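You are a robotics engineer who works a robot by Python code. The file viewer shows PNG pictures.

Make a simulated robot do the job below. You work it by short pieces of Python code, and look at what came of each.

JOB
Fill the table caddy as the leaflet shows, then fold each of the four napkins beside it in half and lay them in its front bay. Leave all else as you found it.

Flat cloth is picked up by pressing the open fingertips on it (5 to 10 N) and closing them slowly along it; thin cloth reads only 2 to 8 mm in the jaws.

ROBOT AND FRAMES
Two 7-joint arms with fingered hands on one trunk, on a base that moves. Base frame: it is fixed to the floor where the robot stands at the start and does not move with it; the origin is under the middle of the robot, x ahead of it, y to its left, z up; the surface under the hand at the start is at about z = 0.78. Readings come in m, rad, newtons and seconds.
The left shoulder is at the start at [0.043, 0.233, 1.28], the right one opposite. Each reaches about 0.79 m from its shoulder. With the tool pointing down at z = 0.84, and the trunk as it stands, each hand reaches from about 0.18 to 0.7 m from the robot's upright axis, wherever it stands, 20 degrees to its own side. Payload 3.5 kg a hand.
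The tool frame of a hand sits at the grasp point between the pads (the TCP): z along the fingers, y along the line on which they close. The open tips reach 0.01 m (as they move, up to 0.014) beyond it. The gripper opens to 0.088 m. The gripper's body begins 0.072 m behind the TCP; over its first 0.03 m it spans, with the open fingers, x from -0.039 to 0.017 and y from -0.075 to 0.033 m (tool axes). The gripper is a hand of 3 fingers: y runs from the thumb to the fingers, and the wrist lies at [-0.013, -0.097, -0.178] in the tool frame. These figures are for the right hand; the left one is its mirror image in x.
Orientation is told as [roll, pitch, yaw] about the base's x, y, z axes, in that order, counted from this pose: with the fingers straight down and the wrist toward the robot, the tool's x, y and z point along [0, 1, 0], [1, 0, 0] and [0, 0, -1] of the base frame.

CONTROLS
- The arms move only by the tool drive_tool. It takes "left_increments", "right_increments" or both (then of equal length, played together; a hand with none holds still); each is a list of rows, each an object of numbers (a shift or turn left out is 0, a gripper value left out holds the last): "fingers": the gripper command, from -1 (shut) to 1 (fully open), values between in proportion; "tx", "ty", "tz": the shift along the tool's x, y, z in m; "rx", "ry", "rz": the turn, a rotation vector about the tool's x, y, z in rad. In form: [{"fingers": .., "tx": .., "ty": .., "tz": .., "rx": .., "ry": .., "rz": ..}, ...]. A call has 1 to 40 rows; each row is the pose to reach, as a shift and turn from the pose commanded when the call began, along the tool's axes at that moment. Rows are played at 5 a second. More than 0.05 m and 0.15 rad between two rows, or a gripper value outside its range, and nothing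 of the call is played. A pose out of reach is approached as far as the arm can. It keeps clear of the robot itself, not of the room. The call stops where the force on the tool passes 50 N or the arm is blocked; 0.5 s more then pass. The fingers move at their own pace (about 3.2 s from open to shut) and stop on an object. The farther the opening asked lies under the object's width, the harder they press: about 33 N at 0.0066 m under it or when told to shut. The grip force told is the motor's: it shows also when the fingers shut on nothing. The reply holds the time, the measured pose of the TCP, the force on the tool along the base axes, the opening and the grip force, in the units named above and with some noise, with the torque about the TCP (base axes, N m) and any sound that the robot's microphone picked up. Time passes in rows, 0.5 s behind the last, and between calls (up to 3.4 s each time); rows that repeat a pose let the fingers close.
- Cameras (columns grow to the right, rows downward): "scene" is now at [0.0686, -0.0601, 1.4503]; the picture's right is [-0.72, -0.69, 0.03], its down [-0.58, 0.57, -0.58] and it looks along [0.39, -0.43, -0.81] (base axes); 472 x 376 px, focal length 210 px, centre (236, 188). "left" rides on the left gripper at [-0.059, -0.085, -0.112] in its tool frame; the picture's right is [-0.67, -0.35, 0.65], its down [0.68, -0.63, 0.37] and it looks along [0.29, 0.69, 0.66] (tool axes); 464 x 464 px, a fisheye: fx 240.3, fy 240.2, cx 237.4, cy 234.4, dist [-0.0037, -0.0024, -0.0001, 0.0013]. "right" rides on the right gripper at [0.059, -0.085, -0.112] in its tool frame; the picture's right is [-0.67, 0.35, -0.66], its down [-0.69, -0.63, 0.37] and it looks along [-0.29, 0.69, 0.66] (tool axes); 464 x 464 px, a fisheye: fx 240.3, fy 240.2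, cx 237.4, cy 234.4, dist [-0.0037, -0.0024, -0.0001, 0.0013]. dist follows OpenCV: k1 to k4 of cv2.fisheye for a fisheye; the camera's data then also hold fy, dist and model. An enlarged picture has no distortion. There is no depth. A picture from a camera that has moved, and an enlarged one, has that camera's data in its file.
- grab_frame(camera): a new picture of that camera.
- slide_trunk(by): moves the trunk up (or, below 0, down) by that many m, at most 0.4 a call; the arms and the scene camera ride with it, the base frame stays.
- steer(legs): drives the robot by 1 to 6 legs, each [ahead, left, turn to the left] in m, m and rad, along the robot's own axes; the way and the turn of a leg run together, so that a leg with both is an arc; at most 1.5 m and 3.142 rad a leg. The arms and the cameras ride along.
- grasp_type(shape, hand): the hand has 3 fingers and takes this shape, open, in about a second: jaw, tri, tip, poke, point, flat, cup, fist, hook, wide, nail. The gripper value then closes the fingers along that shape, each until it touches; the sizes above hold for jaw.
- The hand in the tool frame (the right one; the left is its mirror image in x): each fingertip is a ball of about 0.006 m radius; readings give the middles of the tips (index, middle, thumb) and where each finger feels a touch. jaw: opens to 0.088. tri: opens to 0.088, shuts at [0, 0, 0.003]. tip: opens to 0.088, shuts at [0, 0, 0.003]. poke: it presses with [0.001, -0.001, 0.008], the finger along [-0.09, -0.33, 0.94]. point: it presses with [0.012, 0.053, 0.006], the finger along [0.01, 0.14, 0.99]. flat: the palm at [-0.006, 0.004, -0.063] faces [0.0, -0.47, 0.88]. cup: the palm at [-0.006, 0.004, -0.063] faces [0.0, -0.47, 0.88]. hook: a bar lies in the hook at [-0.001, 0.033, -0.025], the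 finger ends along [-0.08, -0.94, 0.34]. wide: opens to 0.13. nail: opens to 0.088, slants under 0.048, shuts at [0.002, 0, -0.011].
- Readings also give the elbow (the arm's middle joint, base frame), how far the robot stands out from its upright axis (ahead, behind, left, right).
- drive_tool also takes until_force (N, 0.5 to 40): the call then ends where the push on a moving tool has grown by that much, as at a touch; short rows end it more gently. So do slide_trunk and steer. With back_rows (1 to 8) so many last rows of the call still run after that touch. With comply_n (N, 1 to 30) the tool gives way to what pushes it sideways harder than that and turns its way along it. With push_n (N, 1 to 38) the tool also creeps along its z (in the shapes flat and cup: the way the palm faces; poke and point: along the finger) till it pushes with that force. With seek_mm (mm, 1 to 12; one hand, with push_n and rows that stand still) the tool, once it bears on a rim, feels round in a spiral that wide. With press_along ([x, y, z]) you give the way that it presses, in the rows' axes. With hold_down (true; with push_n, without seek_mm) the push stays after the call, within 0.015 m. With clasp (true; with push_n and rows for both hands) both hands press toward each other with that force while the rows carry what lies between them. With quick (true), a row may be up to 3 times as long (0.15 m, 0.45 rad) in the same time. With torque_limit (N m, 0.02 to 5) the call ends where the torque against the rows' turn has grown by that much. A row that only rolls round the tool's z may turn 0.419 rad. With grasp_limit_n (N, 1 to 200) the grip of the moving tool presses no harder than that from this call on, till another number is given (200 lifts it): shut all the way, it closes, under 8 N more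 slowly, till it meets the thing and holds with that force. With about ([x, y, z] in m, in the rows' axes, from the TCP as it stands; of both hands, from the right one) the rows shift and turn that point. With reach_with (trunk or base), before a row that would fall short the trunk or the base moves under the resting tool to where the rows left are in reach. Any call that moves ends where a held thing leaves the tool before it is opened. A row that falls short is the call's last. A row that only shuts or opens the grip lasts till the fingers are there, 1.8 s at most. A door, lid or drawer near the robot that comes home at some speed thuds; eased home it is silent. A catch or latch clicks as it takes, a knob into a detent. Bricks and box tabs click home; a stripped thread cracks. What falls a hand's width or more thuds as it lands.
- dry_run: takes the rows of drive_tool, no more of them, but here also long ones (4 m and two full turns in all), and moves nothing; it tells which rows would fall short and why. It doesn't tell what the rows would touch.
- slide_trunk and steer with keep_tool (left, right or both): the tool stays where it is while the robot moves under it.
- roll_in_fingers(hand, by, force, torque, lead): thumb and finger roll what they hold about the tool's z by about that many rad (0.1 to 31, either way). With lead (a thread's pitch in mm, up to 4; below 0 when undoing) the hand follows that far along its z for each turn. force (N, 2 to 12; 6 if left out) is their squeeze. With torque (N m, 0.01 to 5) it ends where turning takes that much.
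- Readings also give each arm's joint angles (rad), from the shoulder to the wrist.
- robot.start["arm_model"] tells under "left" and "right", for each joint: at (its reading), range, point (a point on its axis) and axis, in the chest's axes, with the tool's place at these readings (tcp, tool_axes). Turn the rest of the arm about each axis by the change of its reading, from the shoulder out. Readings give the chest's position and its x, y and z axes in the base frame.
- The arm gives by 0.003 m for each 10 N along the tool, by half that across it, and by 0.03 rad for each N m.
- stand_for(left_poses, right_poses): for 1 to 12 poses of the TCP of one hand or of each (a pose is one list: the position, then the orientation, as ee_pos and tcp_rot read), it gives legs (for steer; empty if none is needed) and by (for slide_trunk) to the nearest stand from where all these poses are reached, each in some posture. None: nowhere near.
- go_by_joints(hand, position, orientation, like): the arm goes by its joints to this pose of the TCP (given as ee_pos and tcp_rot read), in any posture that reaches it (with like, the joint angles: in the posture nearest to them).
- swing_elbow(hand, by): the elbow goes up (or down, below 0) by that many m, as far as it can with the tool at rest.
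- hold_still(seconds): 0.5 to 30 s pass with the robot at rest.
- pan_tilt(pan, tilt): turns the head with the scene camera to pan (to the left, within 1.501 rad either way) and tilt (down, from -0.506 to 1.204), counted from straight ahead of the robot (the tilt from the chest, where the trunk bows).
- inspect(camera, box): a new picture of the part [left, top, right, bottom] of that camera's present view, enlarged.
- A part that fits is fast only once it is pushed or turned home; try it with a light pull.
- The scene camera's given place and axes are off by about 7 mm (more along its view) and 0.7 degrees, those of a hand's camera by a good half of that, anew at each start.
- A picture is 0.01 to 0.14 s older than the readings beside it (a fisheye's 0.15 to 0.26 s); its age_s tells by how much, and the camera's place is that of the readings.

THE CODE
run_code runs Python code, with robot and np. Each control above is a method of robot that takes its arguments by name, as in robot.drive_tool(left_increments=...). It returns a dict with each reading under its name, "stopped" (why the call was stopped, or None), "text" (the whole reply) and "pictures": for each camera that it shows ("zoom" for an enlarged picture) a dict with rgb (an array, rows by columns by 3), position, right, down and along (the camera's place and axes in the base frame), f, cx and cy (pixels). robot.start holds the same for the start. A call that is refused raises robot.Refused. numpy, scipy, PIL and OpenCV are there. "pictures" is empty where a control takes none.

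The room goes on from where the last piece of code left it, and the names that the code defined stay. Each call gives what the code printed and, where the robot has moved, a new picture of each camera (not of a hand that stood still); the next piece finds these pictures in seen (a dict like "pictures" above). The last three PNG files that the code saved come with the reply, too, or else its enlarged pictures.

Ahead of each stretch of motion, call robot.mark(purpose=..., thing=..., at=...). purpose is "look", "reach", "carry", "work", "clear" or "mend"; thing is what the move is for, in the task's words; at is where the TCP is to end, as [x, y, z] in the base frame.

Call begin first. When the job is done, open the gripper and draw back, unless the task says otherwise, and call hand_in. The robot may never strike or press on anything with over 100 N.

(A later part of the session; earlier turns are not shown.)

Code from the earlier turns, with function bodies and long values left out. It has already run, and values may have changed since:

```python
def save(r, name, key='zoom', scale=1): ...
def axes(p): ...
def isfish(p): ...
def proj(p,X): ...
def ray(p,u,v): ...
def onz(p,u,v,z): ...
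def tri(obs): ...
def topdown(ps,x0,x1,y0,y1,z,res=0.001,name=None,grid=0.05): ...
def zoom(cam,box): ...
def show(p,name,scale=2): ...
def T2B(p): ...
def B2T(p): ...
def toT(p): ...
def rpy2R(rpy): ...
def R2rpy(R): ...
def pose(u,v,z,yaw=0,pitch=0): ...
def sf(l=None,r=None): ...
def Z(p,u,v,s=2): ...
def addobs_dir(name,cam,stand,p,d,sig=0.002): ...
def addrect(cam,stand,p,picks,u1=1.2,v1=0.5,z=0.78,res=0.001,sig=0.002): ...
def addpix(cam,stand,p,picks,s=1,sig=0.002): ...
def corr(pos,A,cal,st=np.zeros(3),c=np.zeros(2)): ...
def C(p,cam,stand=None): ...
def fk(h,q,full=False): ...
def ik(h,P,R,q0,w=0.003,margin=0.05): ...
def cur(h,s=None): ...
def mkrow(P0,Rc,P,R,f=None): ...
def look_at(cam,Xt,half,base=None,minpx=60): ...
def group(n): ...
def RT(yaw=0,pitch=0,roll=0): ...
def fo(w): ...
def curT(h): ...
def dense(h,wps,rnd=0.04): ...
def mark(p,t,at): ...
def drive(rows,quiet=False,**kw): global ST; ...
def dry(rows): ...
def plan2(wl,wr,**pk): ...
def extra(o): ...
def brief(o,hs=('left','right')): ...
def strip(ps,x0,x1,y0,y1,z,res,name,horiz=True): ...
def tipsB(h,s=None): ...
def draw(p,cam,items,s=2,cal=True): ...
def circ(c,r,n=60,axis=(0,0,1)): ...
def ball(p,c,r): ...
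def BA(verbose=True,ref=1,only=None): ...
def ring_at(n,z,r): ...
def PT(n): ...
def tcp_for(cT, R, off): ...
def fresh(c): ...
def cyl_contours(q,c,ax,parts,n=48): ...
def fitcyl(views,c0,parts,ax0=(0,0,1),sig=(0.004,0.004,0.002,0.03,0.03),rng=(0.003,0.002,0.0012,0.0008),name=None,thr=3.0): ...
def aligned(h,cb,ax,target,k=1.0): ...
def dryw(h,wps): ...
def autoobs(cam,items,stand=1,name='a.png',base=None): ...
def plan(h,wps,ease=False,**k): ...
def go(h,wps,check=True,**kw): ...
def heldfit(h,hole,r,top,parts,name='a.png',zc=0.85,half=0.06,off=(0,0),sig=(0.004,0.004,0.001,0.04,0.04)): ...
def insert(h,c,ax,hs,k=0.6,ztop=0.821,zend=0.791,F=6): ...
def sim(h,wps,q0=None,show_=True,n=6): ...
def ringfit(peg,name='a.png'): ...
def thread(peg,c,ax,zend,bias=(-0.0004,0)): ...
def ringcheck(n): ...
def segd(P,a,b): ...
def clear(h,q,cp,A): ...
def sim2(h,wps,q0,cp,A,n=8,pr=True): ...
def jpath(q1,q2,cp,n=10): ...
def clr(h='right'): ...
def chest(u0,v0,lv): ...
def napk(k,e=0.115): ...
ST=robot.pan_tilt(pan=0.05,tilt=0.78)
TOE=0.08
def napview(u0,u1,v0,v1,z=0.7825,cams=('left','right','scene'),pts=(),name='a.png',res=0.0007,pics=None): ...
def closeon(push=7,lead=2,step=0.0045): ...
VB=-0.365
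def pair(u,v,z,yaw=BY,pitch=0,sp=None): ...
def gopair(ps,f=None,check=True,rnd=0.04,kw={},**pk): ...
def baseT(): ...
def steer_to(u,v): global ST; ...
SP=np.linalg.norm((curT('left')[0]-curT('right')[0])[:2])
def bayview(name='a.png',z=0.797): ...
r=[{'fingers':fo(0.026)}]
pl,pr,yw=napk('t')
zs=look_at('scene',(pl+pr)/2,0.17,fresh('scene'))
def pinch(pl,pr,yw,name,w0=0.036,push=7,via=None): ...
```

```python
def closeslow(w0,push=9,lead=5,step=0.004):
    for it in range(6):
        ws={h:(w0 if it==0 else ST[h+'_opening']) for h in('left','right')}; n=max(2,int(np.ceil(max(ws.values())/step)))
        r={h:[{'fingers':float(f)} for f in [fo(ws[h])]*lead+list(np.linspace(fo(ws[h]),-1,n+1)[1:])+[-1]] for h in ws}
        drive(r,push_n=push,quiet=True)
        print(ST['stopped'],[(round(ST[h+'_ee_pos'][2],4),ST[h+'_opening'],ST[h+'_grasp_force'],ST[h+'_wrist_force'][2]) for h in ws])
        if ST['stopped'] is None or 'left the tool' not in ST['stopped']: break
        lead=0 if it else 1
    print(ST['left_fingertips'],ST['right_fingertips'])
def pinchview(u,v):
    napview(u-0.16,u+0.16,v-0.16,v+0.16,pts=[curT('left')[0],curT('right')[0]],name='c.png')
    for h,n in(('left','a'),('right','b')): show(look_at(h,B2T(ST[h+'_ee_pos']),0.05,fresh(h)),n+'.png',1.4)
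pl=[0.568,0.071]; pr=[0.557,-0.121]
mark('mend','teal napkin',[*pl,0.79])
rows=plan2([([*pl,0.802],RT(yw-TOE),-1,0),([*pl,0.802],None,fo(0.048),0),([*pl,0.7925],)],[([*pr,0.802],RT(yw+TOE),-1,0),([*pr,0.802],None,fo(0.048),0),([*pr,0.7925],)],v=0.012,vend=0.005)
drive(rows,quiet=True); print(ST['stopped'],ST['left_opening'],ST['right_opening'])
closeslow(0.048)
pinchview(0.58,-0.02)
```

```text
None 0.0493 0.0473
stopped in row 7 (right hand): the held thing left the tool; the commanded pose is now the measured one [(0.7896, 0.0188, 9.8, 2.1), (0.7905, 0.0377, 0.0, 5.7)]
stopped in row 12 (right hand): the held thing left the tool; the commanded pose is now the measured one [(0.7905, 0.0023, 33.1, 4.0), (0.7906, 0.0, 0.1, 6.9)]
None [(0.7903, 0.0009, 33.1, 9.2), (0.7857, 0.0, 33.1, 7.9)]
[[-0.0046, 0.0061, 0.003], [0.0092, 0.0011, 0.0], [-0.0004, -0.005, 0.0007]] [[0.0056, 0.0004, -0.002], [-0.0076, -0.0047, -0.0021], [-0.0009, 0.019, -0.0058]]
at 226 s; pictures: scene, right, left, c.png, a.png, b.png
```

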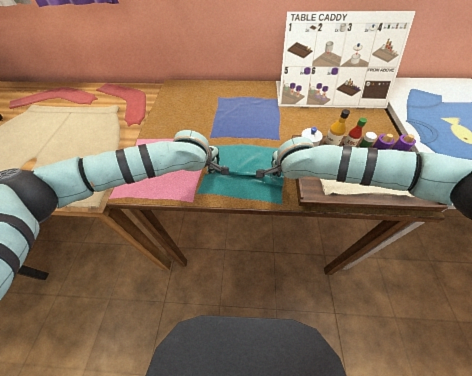

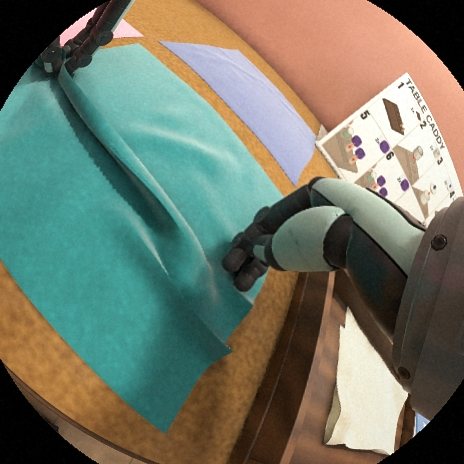

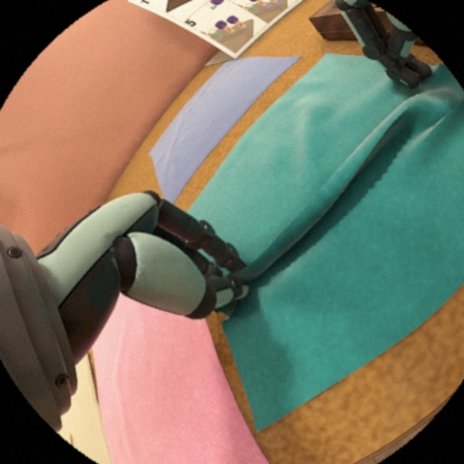

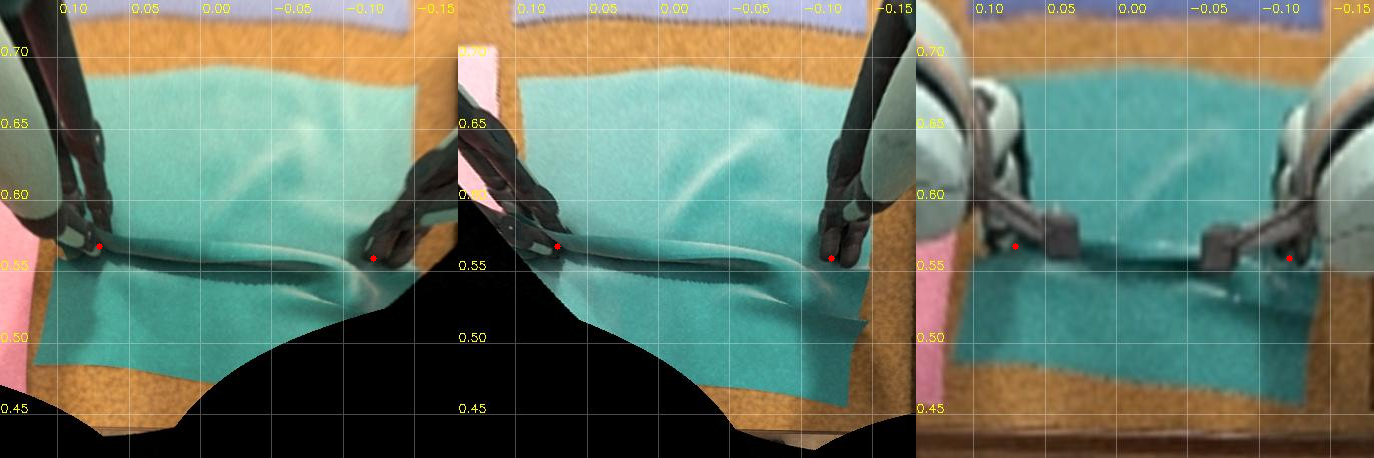

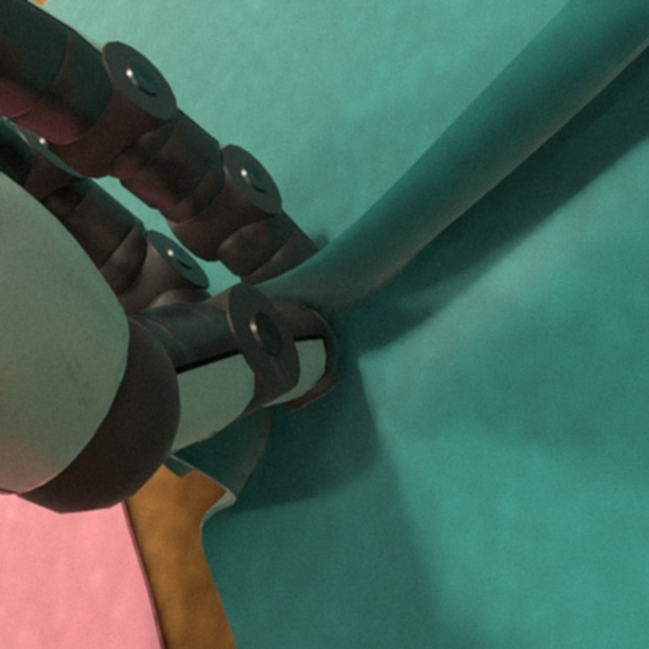

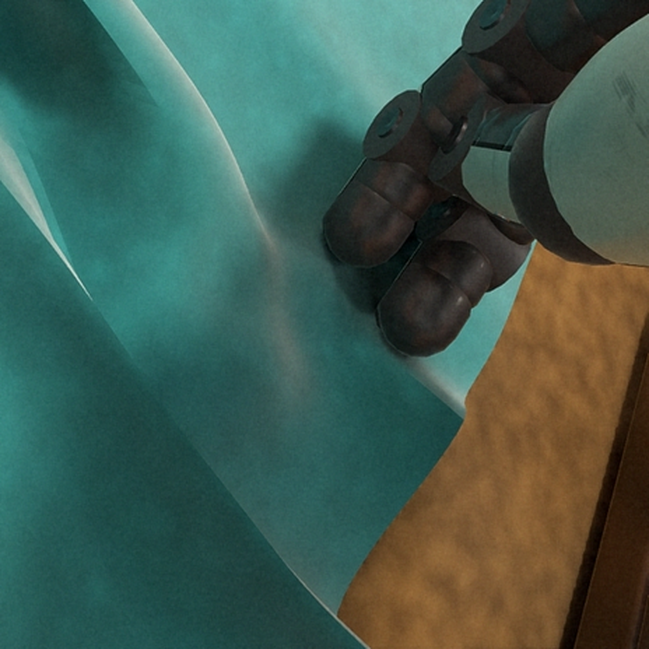

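```python
P,R=curT('right'); Rg=RT(yw+TOE,-0.03)
mark('mend','teal napkin',[0.554,-0.123,0.79])
go('right',[([0.554,-0.123,0.7925],Rg,-1)],v=0.01,check=False,quiet=True)
r=[{'fingers':float(f)} for f in np.linspace(-1,fo(0.052),10)[1:]]+[{'fingers':fo(0.052)}]
drive({'right':r},push_n=4); print(ST['right_fingertips'])
pinchview(0.58,-0.02)
```

```text
t 234.7 stopped None base [-0.0187 -0.0327] -0.286 chest [ 0.0073 -0.0328  1.1187] trunk [-0.197, 0.257]
right T [ 0.5528 -0.123   0.7912] rpy [ 0.002 -0.026  0.023] F [-1.5 -1.4  3.7] open 0.0478 grip 10.0 elbow [ 0.329 -0.39   1.038] q [1.293, 0.744, -1.349, 1.682, 0.984, -1.384, 1.81]
  ! left_mean force: [-3.79, -0.99, 8.67]
  ! right_mean force: [-0.48, -1.31, 4.08]
  ! right joints allow a turn about the tool's z of: [1.047, -0.873]
[[0.0045, 0.0268, 0.0032], [-0.0093, 0.0284, 0.003], [0.0008, -0.031, 0.0027]]
at 235 s; pictures: scene, right, c.png, a.png, b.png
```

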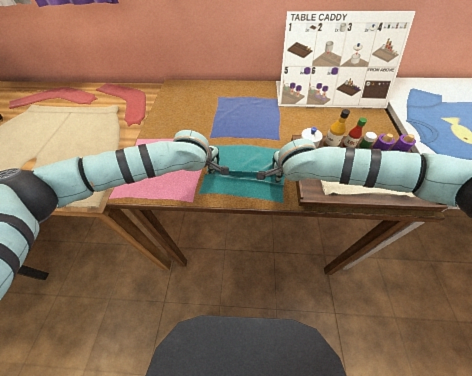

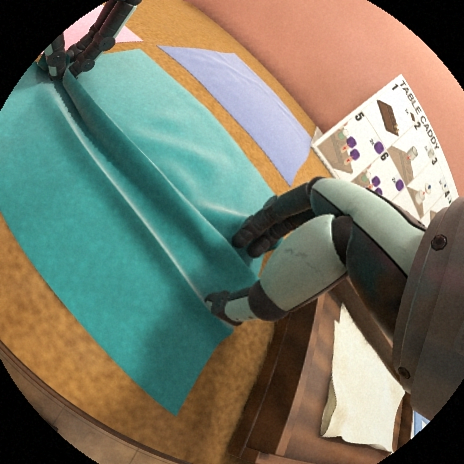

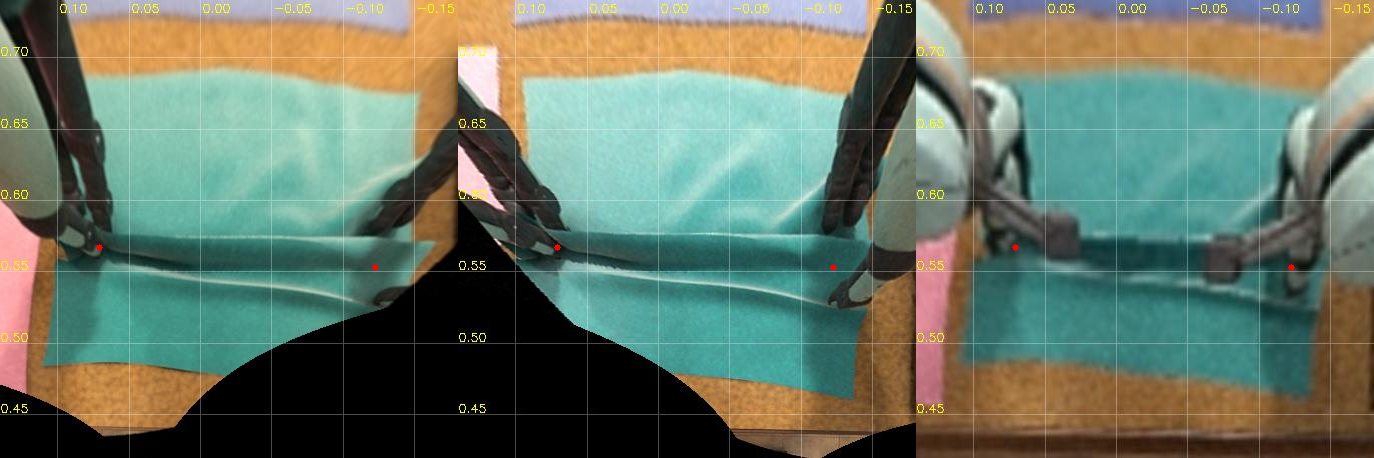

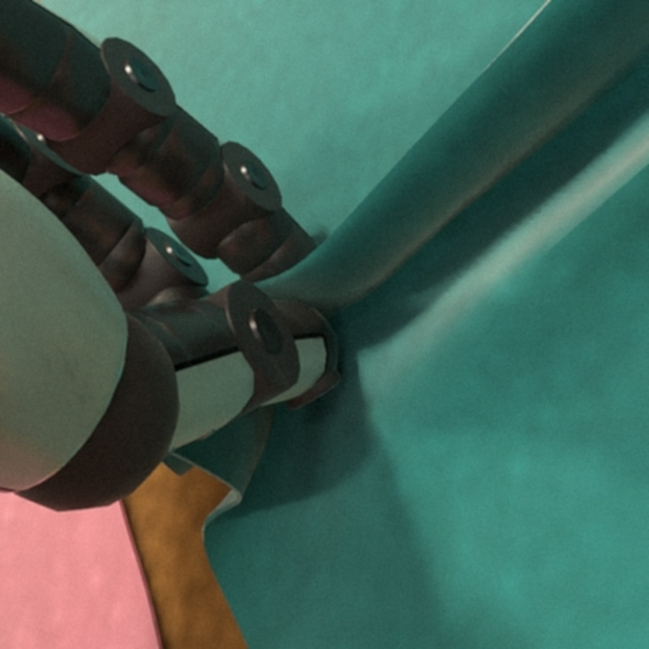

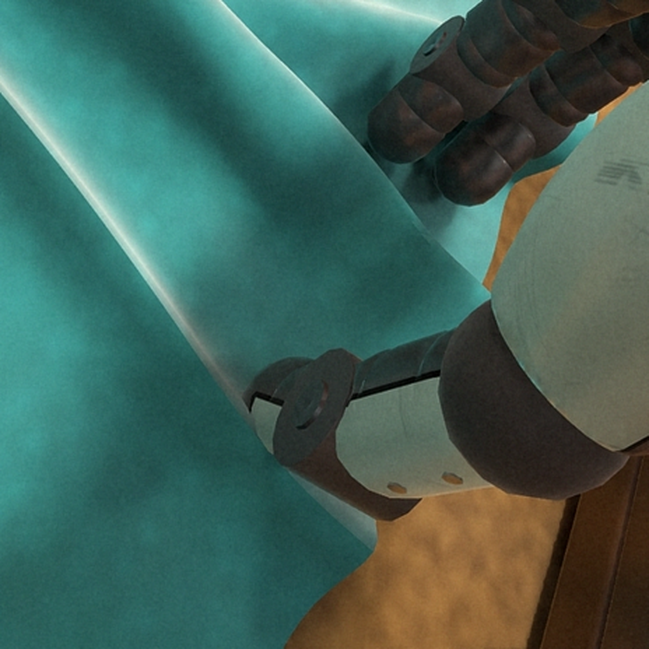

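```python
def close1(h,w0,push=7,lead=2,step=0.004,wend=0.0):
    for it in range(6):
        w=w0 if it==0 else ST[h+'_opening']; n=max(2,int(np.ceil((w-wend)/step)))
        r=[{'fingers':float(f)} for f in [fo(w)]*lead+list(np.linspace(fo(w),fo(wend),n+1)[1:])+[fo(wend)]]
        drive({h:r},push_n=push,quiet=True)
        print(ST['stopped'],round(ST[h+'_ee_pos'][2],4),ST[h+'_opening'],ST[h+'_grasp_force'],ST[h+'_wrist_force'][2])
        if ST['stopped'] is None or 'left the tool' not in ST['stopped'] or ST[h+'_opening']<0.003: break
        lead=1
    print(ST[h+'_fingertips'])
mark('work','teal napkin',[0.554,-0.123,0.79])
close1('right',0.048)
pinchview(0.58,-0.02)
```

```text
stopped in row 4 (right hand): the held thing left the tool; the commanded pose is now the measured one 0.7907 0.0351 0.0 6.1
None 0.7893 0.0041 33.0 9.7
[[0.0059, 0.0098, 0.0022], [-0.0089, 0.0032, -0.0003], [0.0016, -0.0009, -0.0005]]
at 243 s; pictures: scene, right, c.png, a.png, b.png
```

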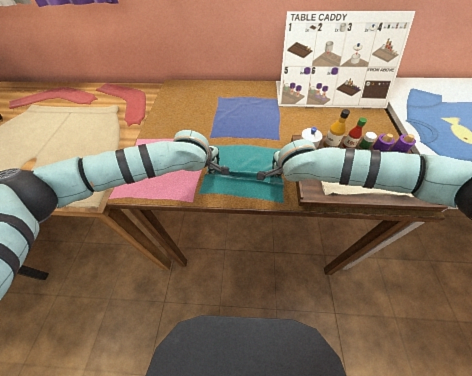

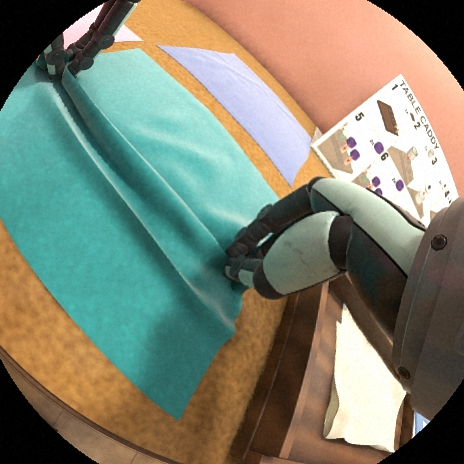

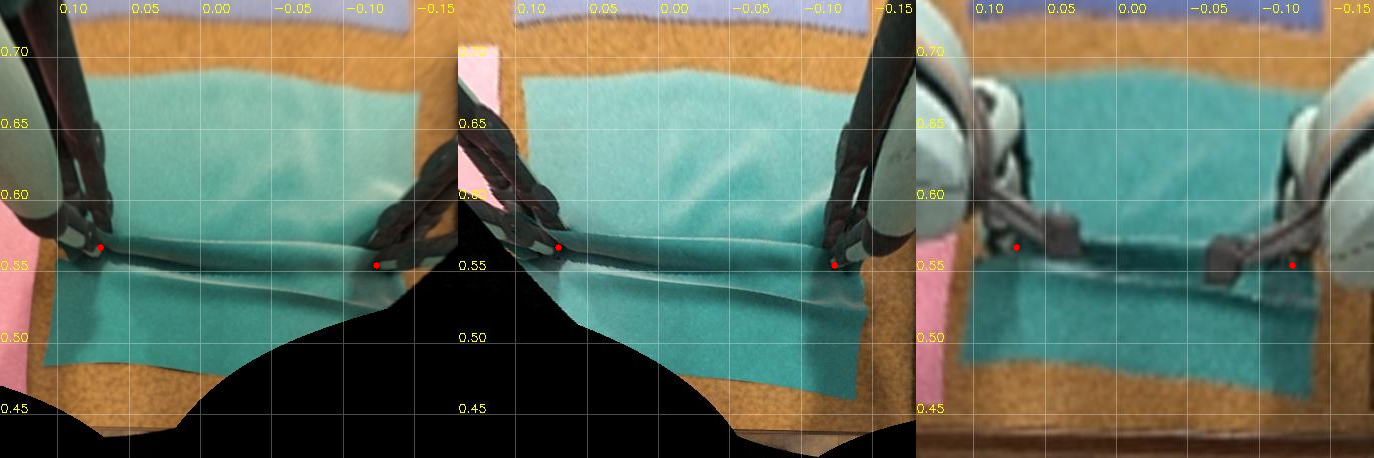

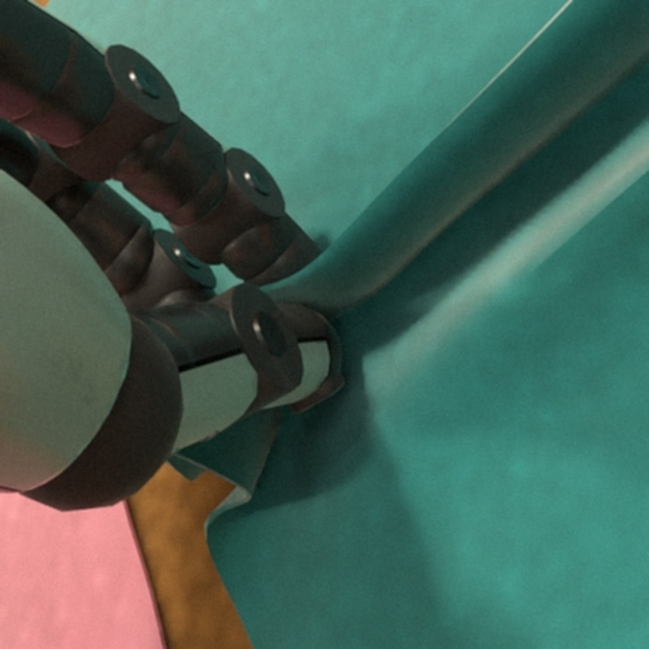

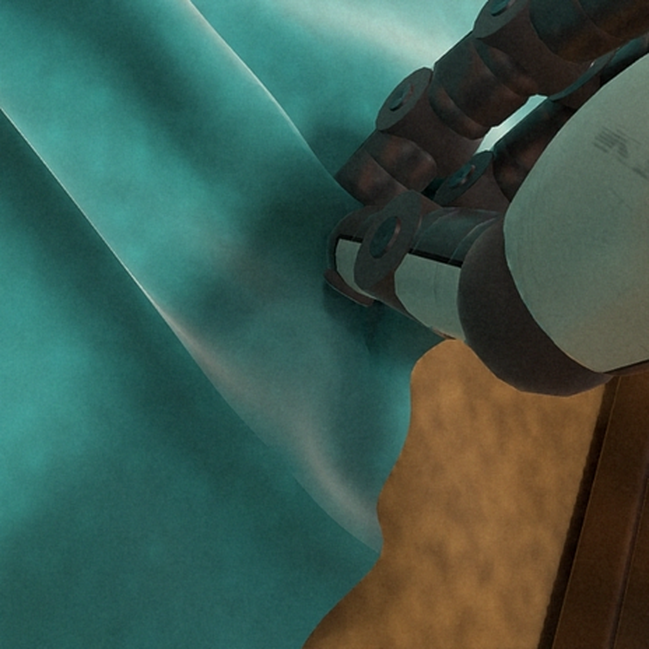

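```python
print(curT('left'),curT('right'),SP)
```

```text
(array([0.5668, 0.07  , 0.7906]), array([[ 0.4068,  0.9135,  0.0054],
       [ 0.9135, -0.4068, -0.0002],
       [ 0.002 ,  0.005 , -1.    ]])) (array([ 0.5545, -0.1237,  0.7893]), array([[ 0.257 ,  0.9659,  0.0324],
       [ 0.9664, -0.2569, -0.0065],
       [ 0.002 ,  0.033 , -0.9995]])) 0.1912828272480308
at 243 s; pictures: none, as the robot has not moved
```

```python
brief(ST)
pinchview(0.57,-0.03)
print(ST['left_fingertips'],ST['right_fingertips'])
```

```text
t 242.7 stopped None base [-0.0187 -0.0328] -0.286 chest [ 0.0076 -0.033   1.1188] trunk [-0.197, 0.257]
left T [0.5668 0.07   0.7906] rpy [ 0.002 -0.005 -0.136] F [ 0.8 -0.9  2.9] open 0.0 grip 33.1 elbow [0.316 0.335 1.015] q [1.183, 0.752, -1.178, 1.628, 0.991, -1.311, 1.504]
right T [ 0.5545 -0.1237  0.7893] rpy [ 0.002 -0.033  0.023] F [ 1.  -2.3  9.7] open 0.0041 grip 33.0 elbow [ 0.329 -0.39   1.036] q [1.286, 0.742, -1.346, 1.677, 0.969, -1.379, 1.808]
  ! left_mean force: [-0.13, -0.99, 3.47]
  ! right_mean force: [1.42, -0.6, 6.69]
  ! right joints allow a turn about the tool's z of: [1.047, -0.698]
[[-0.0046, 0.0061, 0.003], [0.0106, 0.0005, 0.0002], [-0.0004, -0.005, 0.0007]] [[0.0059, 0.0098, 0.0022], [-0.0089, 0.0032, -0.0003], [0.0016, -0.0009, -0.0005]]
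at 243 s; pictures: c.png, a.png, b.png
```

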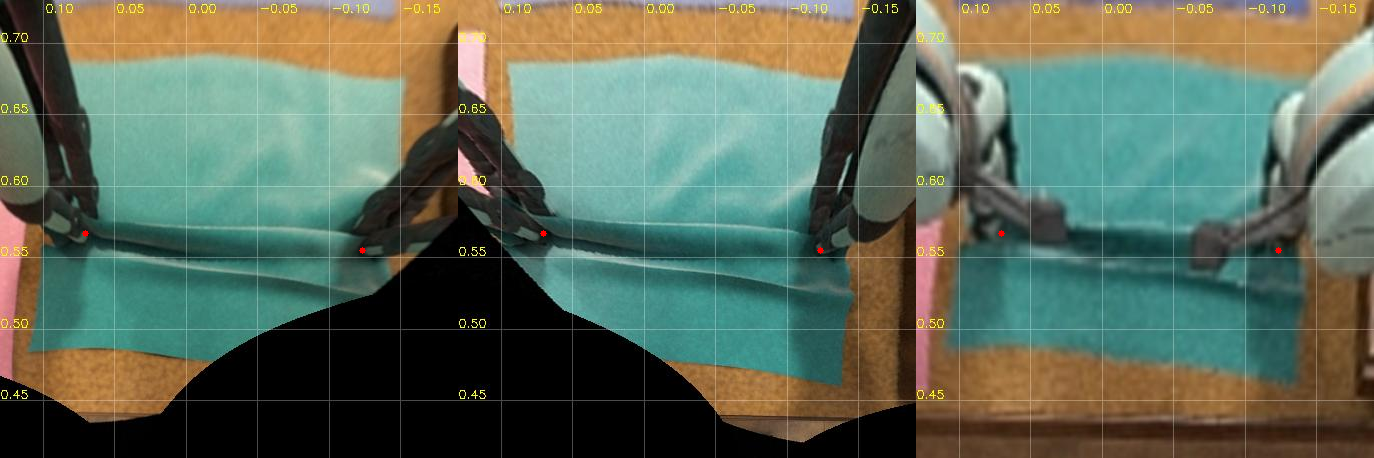

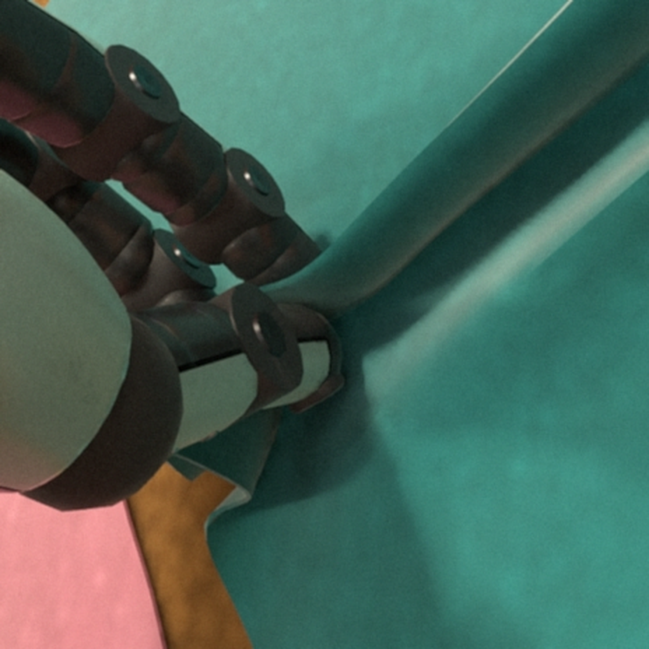

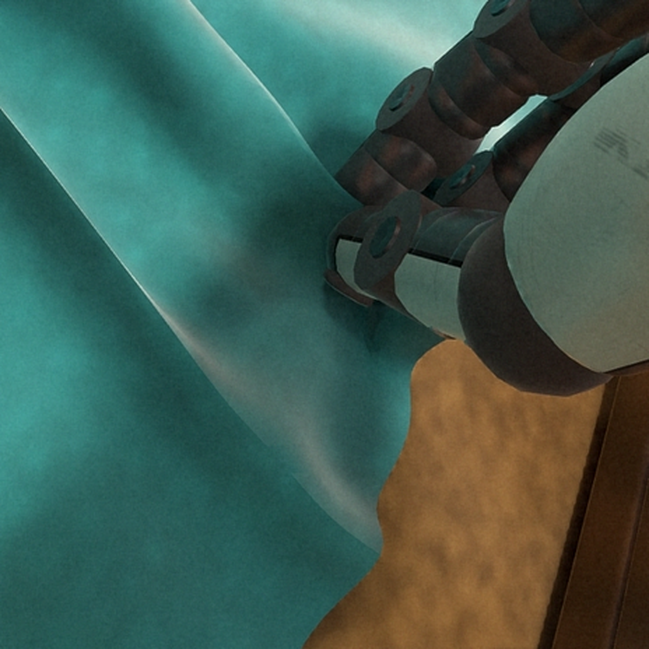

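```python
pl,pr=curT('left')[0],curT('right')[0]
SP=float(np.linalg.norm((pl-pr)[:2])); yw=-np.arctan2(pl[0]-pr[0],pl[1]-pr[1]); c=(pl+pr)/2
print(SP,yw,c)
mark('work','fold teal napkin in half',[c[0],c[1],0.94])
gopair([pair(c[0],c[1],0.845,yaw=-0.06)],v=0.08,ease=True)
pinchview(0.57,-0.03)
```

```text
0.19403365687426494 -0.06352539950335384 [ 0.5607 -0.0269  0.7899]
DRY {'left': 5, 'right': 5} every row is in reach
t 244.0 stopped None base [-0.0187 -0.0327] -0.286 chest [ 0.0093 -0.0325  1.1186] trunk [-0.197, 0.257]
left T [0.5673 0.0707 0.8445] rpy [-0.002  0.002 -0.136] F [0.1 0.8 0.5] open 0.0 grip 33.1 elbow [0.322 0.343 1.043] q [1.258, 0.808, -1.131, 1.71, 1.14, -1.428, 1.522]
right T [ 0.5549 -0.1229  0.8418] rpy [0.002 0.002 0.021] F [ 1.2 -1.7 -0.3] open 0.0023 grip 33.4 elbow [ 0.335 -0.395  1.067] q [1.374, 0.792, -1.293, 1.742, 1.157, -1.482, 1.789]
  ! left joints allow a turn about the tool's z of: [2.094, -1.222]
  ! right joints allow a turn about the tool's z of: [1.047, -2.443]
at 244 s; pictures: scene, right, left, c.png, a.png, b.png
```

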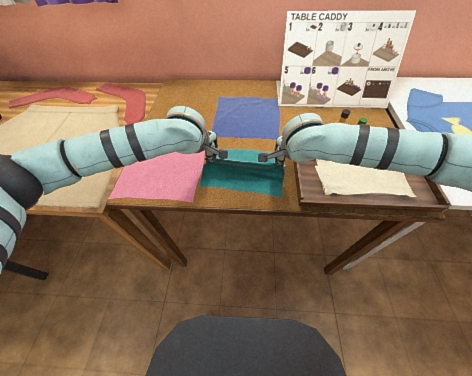

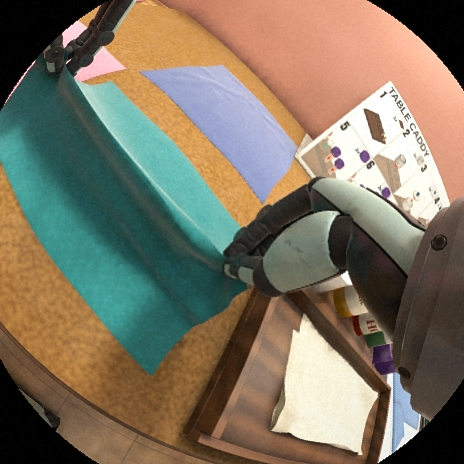

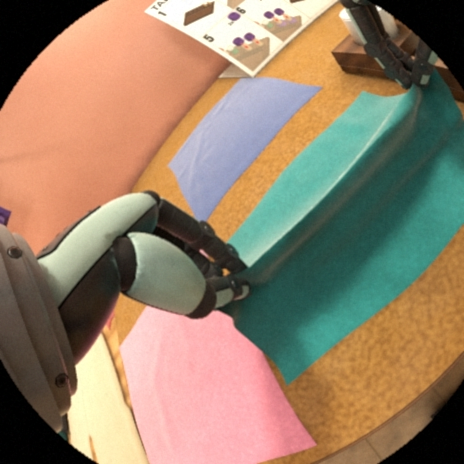

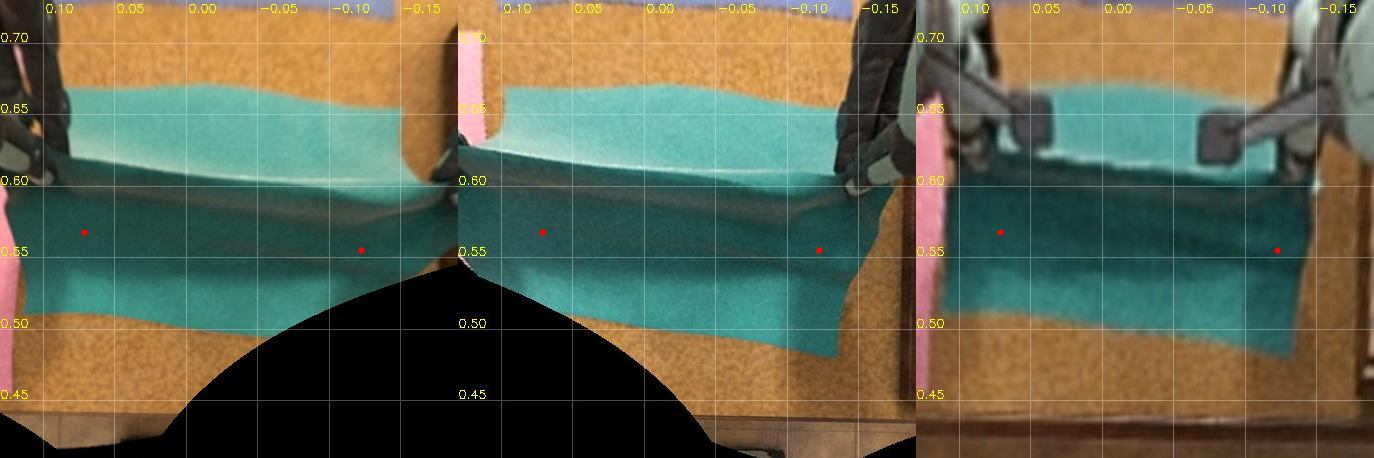

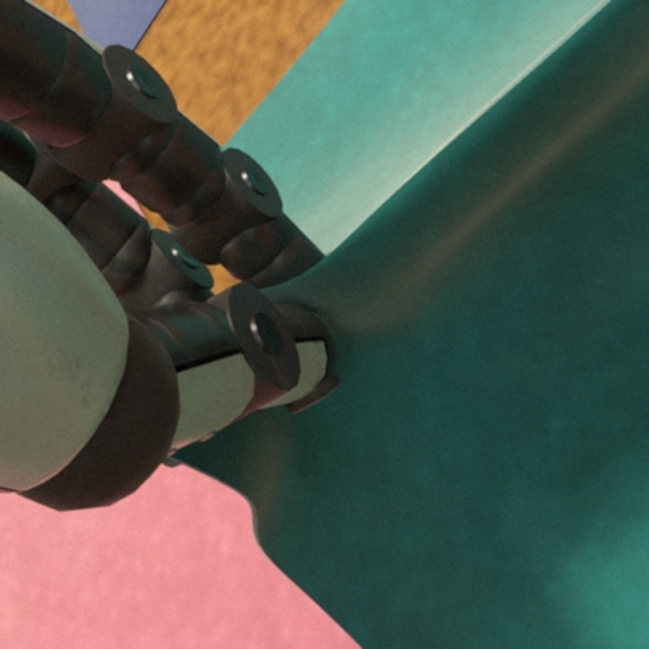

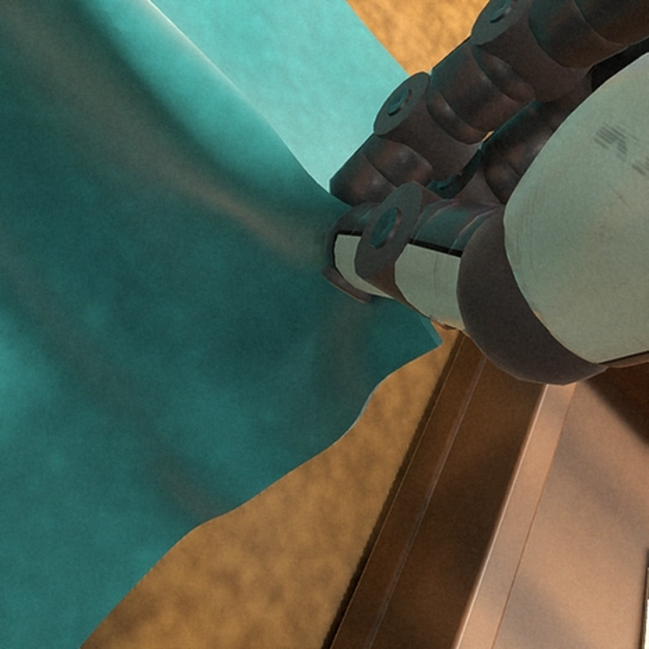

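```python
b=baseT()
mark('work','fold teal napkin in half',[0.40,b[1],0.95])
gopair([pair(c[0],c[1],0.935,yaw=-0.055),pair(0.50,b[1],0.955,yaw=-0.04),pair(b[0]+0.418,b[1],0.95)],v=0.12,rnd=0.04,ease=True)
mark('carry','teal napkin to the front bay',[0.388,VB,0.95])
steer_to(-0.03,VB)
```

```text
DRY {'left': 10, 'right': 10} every row is in reach
t 246.4 stopped None base [-0.0187 -0.0327] -0.286 chest [ 0.0089 -0.0324  1.118 ] trunk [-0.197, 0.257]
left T [0.4013 0.0655 0.9498] rpy [ 0.    -0.005 -0.101] F [ 1.8 -1.3  1.2] open 0.0 grip 32.9 elbow [0.316 0.375 1.131] q [1.504, 1.025, -1.18, 2.424, 1.566, -1.946, 2.248]
right T [ 0.3983 -0.1289  0.9507] rpy [-0.002  0.     0.06 ] F [-0.6 -2.5  0.3] open 0.0023 grip 32.7 elbow [ 0.318 -0.432  1.161] q [1.639, 1.031, -1.316, 2.424, 1.571, -1.88, 2.325]
  ! left joints allow a turn about the tool's z of: [2.618, -0.524]
  ! right joints allow a turn about the tool's z of: [0.524, -2.618]
t 249.3 stopped None base [-0.0304 -0.3661] -0.284 chest [-0.0028 -0.3676  1.118 ] trunk [-0.197, 0.258]
left T [ 0.3898 -0.2709  0.9495] rpy [ 0.    -0.003 -0.104] F [-1.1 -0.1  1.7] open 0.0 grip 32.4 elbow [0.306 0.04  1.131] q [1.504, 1.023, -1.18, 2.424, 1.566, -1.946, 2.248]
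right T [ 0.3858 -0.4651  0.9503] rpy [0.    0.002 0.058] F [-0.  -0.6  0.5] open 0.0023 grip 33.1 elbow [ 0.305 -0.767  1.161] q [1.639, 1.031, -1.316, 2.426, 1.573, -1.88, 2.327]
at 250 s; pictures: scene, right, left
```

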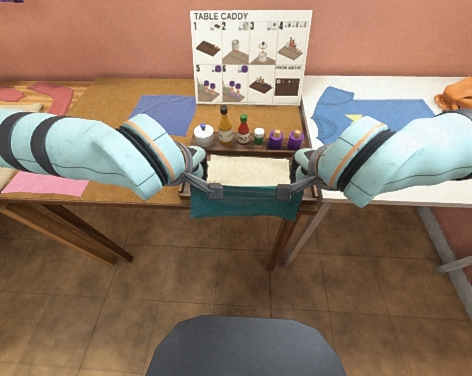

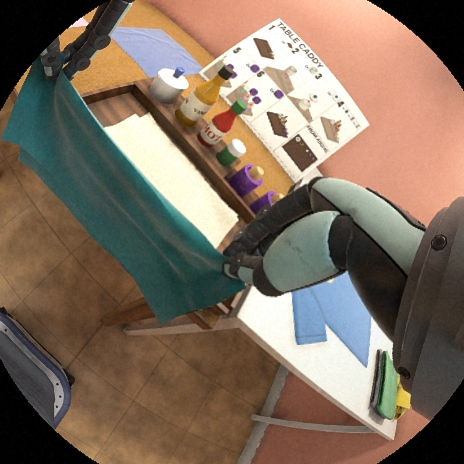

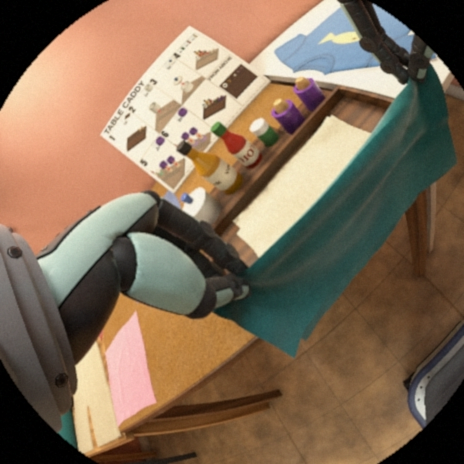

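```python
pL=fresh('left'); pR=fresh('right'); pS=fresh('scene')
zl=look_at('left',[0.39,VB,0.86],0.15,pL); zr=look_at('right',[0.39,VB,0.86],0.15,pR); zs=look_at('scene',[0.42,VB,0.86],0.17,pS)
show(zl,'a.png',1.5); show(zr,'b.png',1.5); show(zs,'c.png',1.5)
print(zl['rgb'].shape,zr['rgb'].shape,zs['rgb'].shape)
```

```text
(464, 464, 3) (464, 464, 3) (376, 472, 3)
at 250 s; pictures: a.png, b.png, c.png
```

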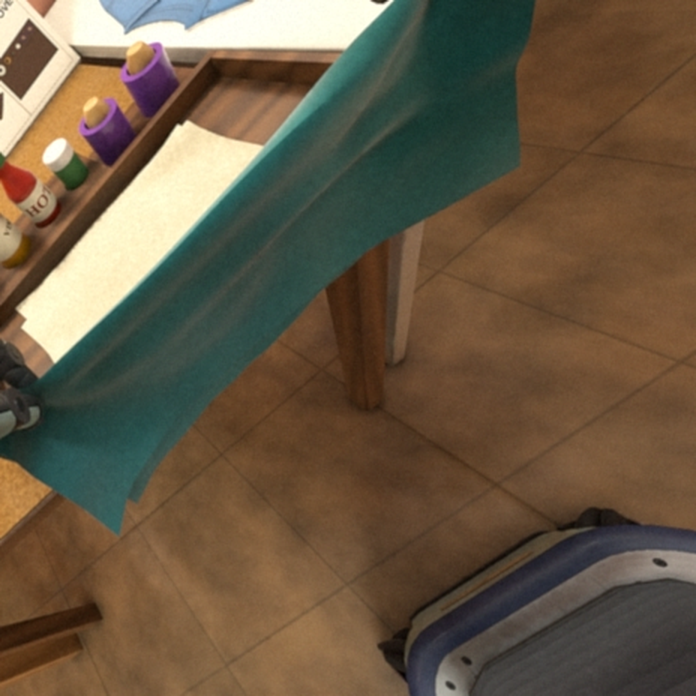

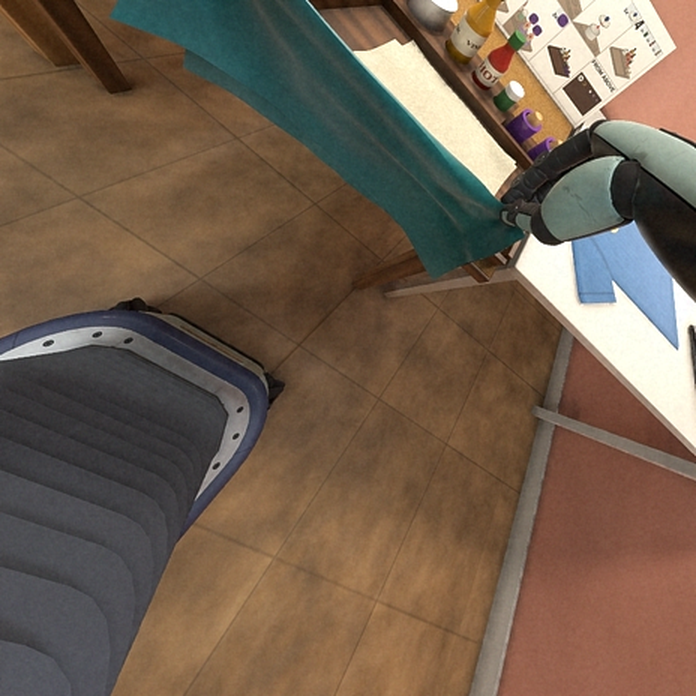

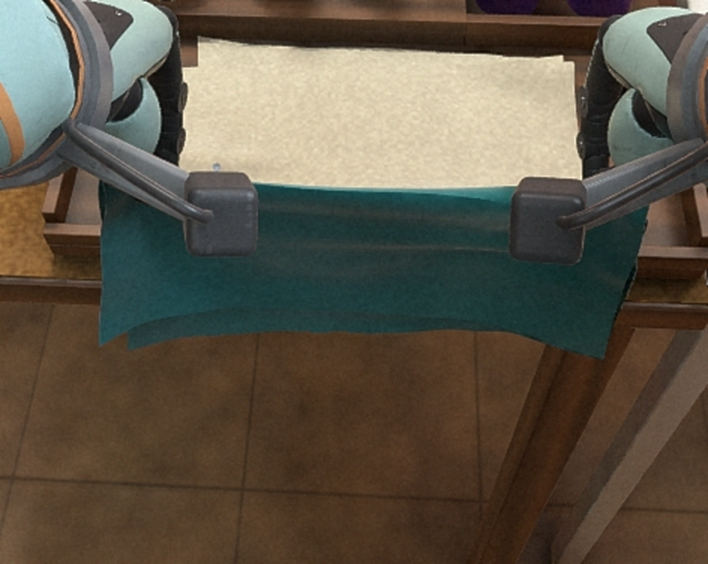

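```python
def T3(obs):
    X,e=tri([(C(p,c),u/s,v/s) for p,c,u,v,s in obs]); return B2T(X).round(3),e
print('NL',T3([(zl,'left',119,534,1.5),(zr,'right',111,19,1.5),(zs,'scene',99,345,1.5)]))
print('FL',T3([(zl,'left',137,502,1.5),(zr,'right',184,68,1.5),(zs,'scene',128,349,1.5)]))
print('NR',T3([(zl,'left',520,168,1.5),(zr,'right',433,279,1.5),(zs,'scene',604,358,1.5)]))
```

```text
NL (array([ 0.353, -0.237,  0.862]), [0.0005, 0.0002, 0.0005])
FL (array([ 0.372, -0.241,  0.82 ]), [0.0005, 0.0002, 0.0004])
NR (array([ 0.363, -0.48 ,  0.841]), [0.0011, 0.0011, 0.0006])
at 250 s; pictures: none, as the robot has not moved
```

```python
mark('carry','teal napkin into the front bay',[0.578,VB,0.83])
gopair([pair(0.405,VB,0.905),pair(0.48,VB,0.885),pair(0.545,VB,0.853)],v=0.07,rnd=0.04,ease=True)
zs=bayview(); show(zs,'b.png',1.6)
```

```text
DRY {'left': 9, 'right': 9} every row is in reach
t 251.9 stopped None base [-0.0304 -0.366 ] -0.282 chest [-0.0021 -0.3662  1.118 ] trunk [-0.197, 0.258]
left T [ 0.5466 -0.2667  0.8533] rpy [ 0.    -0.003 -0.103] F [ 0.5 -0.6  1.4] open 0.0 grip 33.7 elbow [0.314 0.01  1.053] q [1.295, 0.826, -1.166, 1.766, 1.161, -1.478, 1.627]
right T [ 0.5431 -0.4612  0.8531] rpy [-0.002  0.003  0.058] F [-0.4 -1.5  0.8] open 0.0023 grip 33.3 elbow [ 0.321 -0.736  1.078] q [1.403, 0.826, -1.304, 1.763, 1.187, -1.452, 1.742]
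  ! left joints allow a turn about the tool's z of: [2.443, -1.047]
  ! right joints allow a turn about the tool's z of: [1.047, -2.443]
at 252 s; pictures: scene, right, left, a.png, b.png
```

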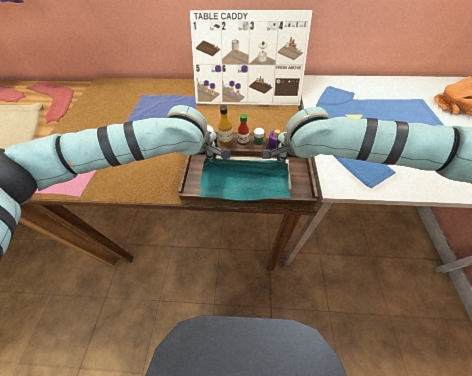

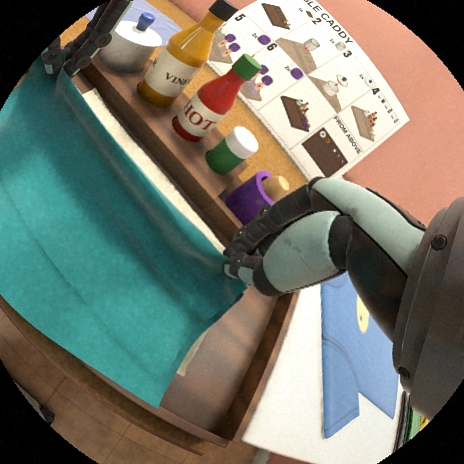

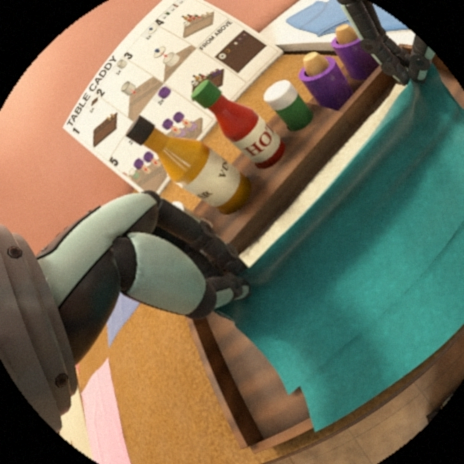

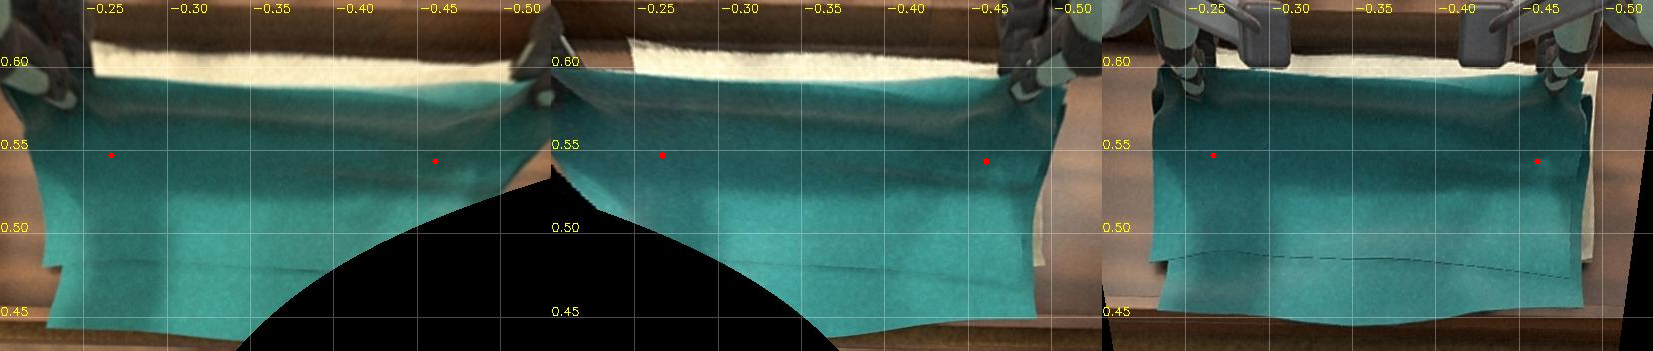

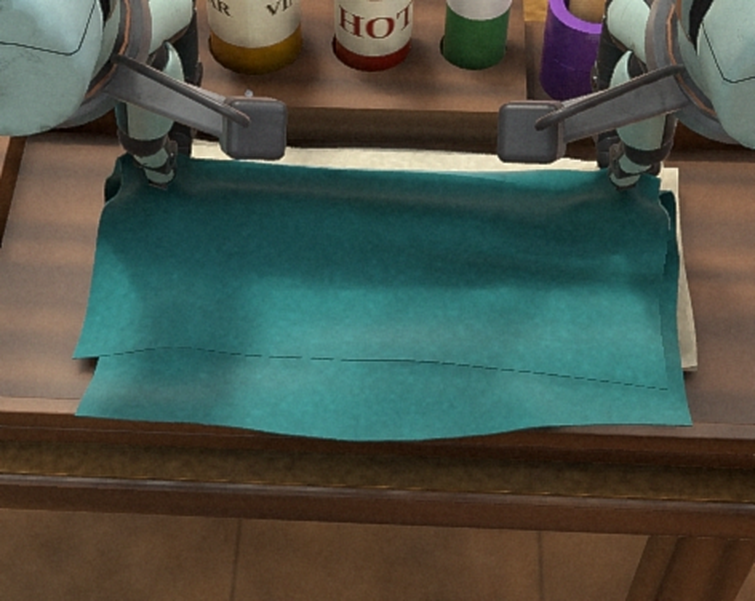

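```python
mark('carry','teal napkin into the front bay',[0.566,VB,0.877])
gopair([pair(0.566,VB,0.877)],v=0.05,ease=True)
zs=bayview(); show(zs,'b.png',1.6)
```

```text
DRY {'left': 4, 'right': 4} every row is in reach
t 252.9 stopped None base [-0.0304 -0.366 ] -0.282 chest [-0.0018 -0.3662  1.118 ] trunk [-0.197, 0.258]
left T [ 0.5686 -0.268   0.8766] rpy [ 0.    -0.002 -0.096] F [1.1 0.9 0.6] open 0.0 grip 32.4 elbow [0.322 0.001 1.066] q [1.349, 0.808, -1.141, 1.686, 1.225, -1.482, 1.567]
right T [ 0.5643 -0.4616  0.8772] rpy [-0.002 -0.005  0.067] F [-0.3 -1.4  1.1] open 0.0023 grip 33.1 elbow [ 0.326 -0.731  1.09 ] q [1.447, 0.82, -1.276, 1.696, 1.243, -1.436, 1.66]
  ! left joints allow a turn about the tool's z of: [2.094, -1.222]
  ! right joints allow a turn about the tool's z of: [1.745, -2.094]
at 253 s; pictures: scene, right, left, a.png, b.png
```

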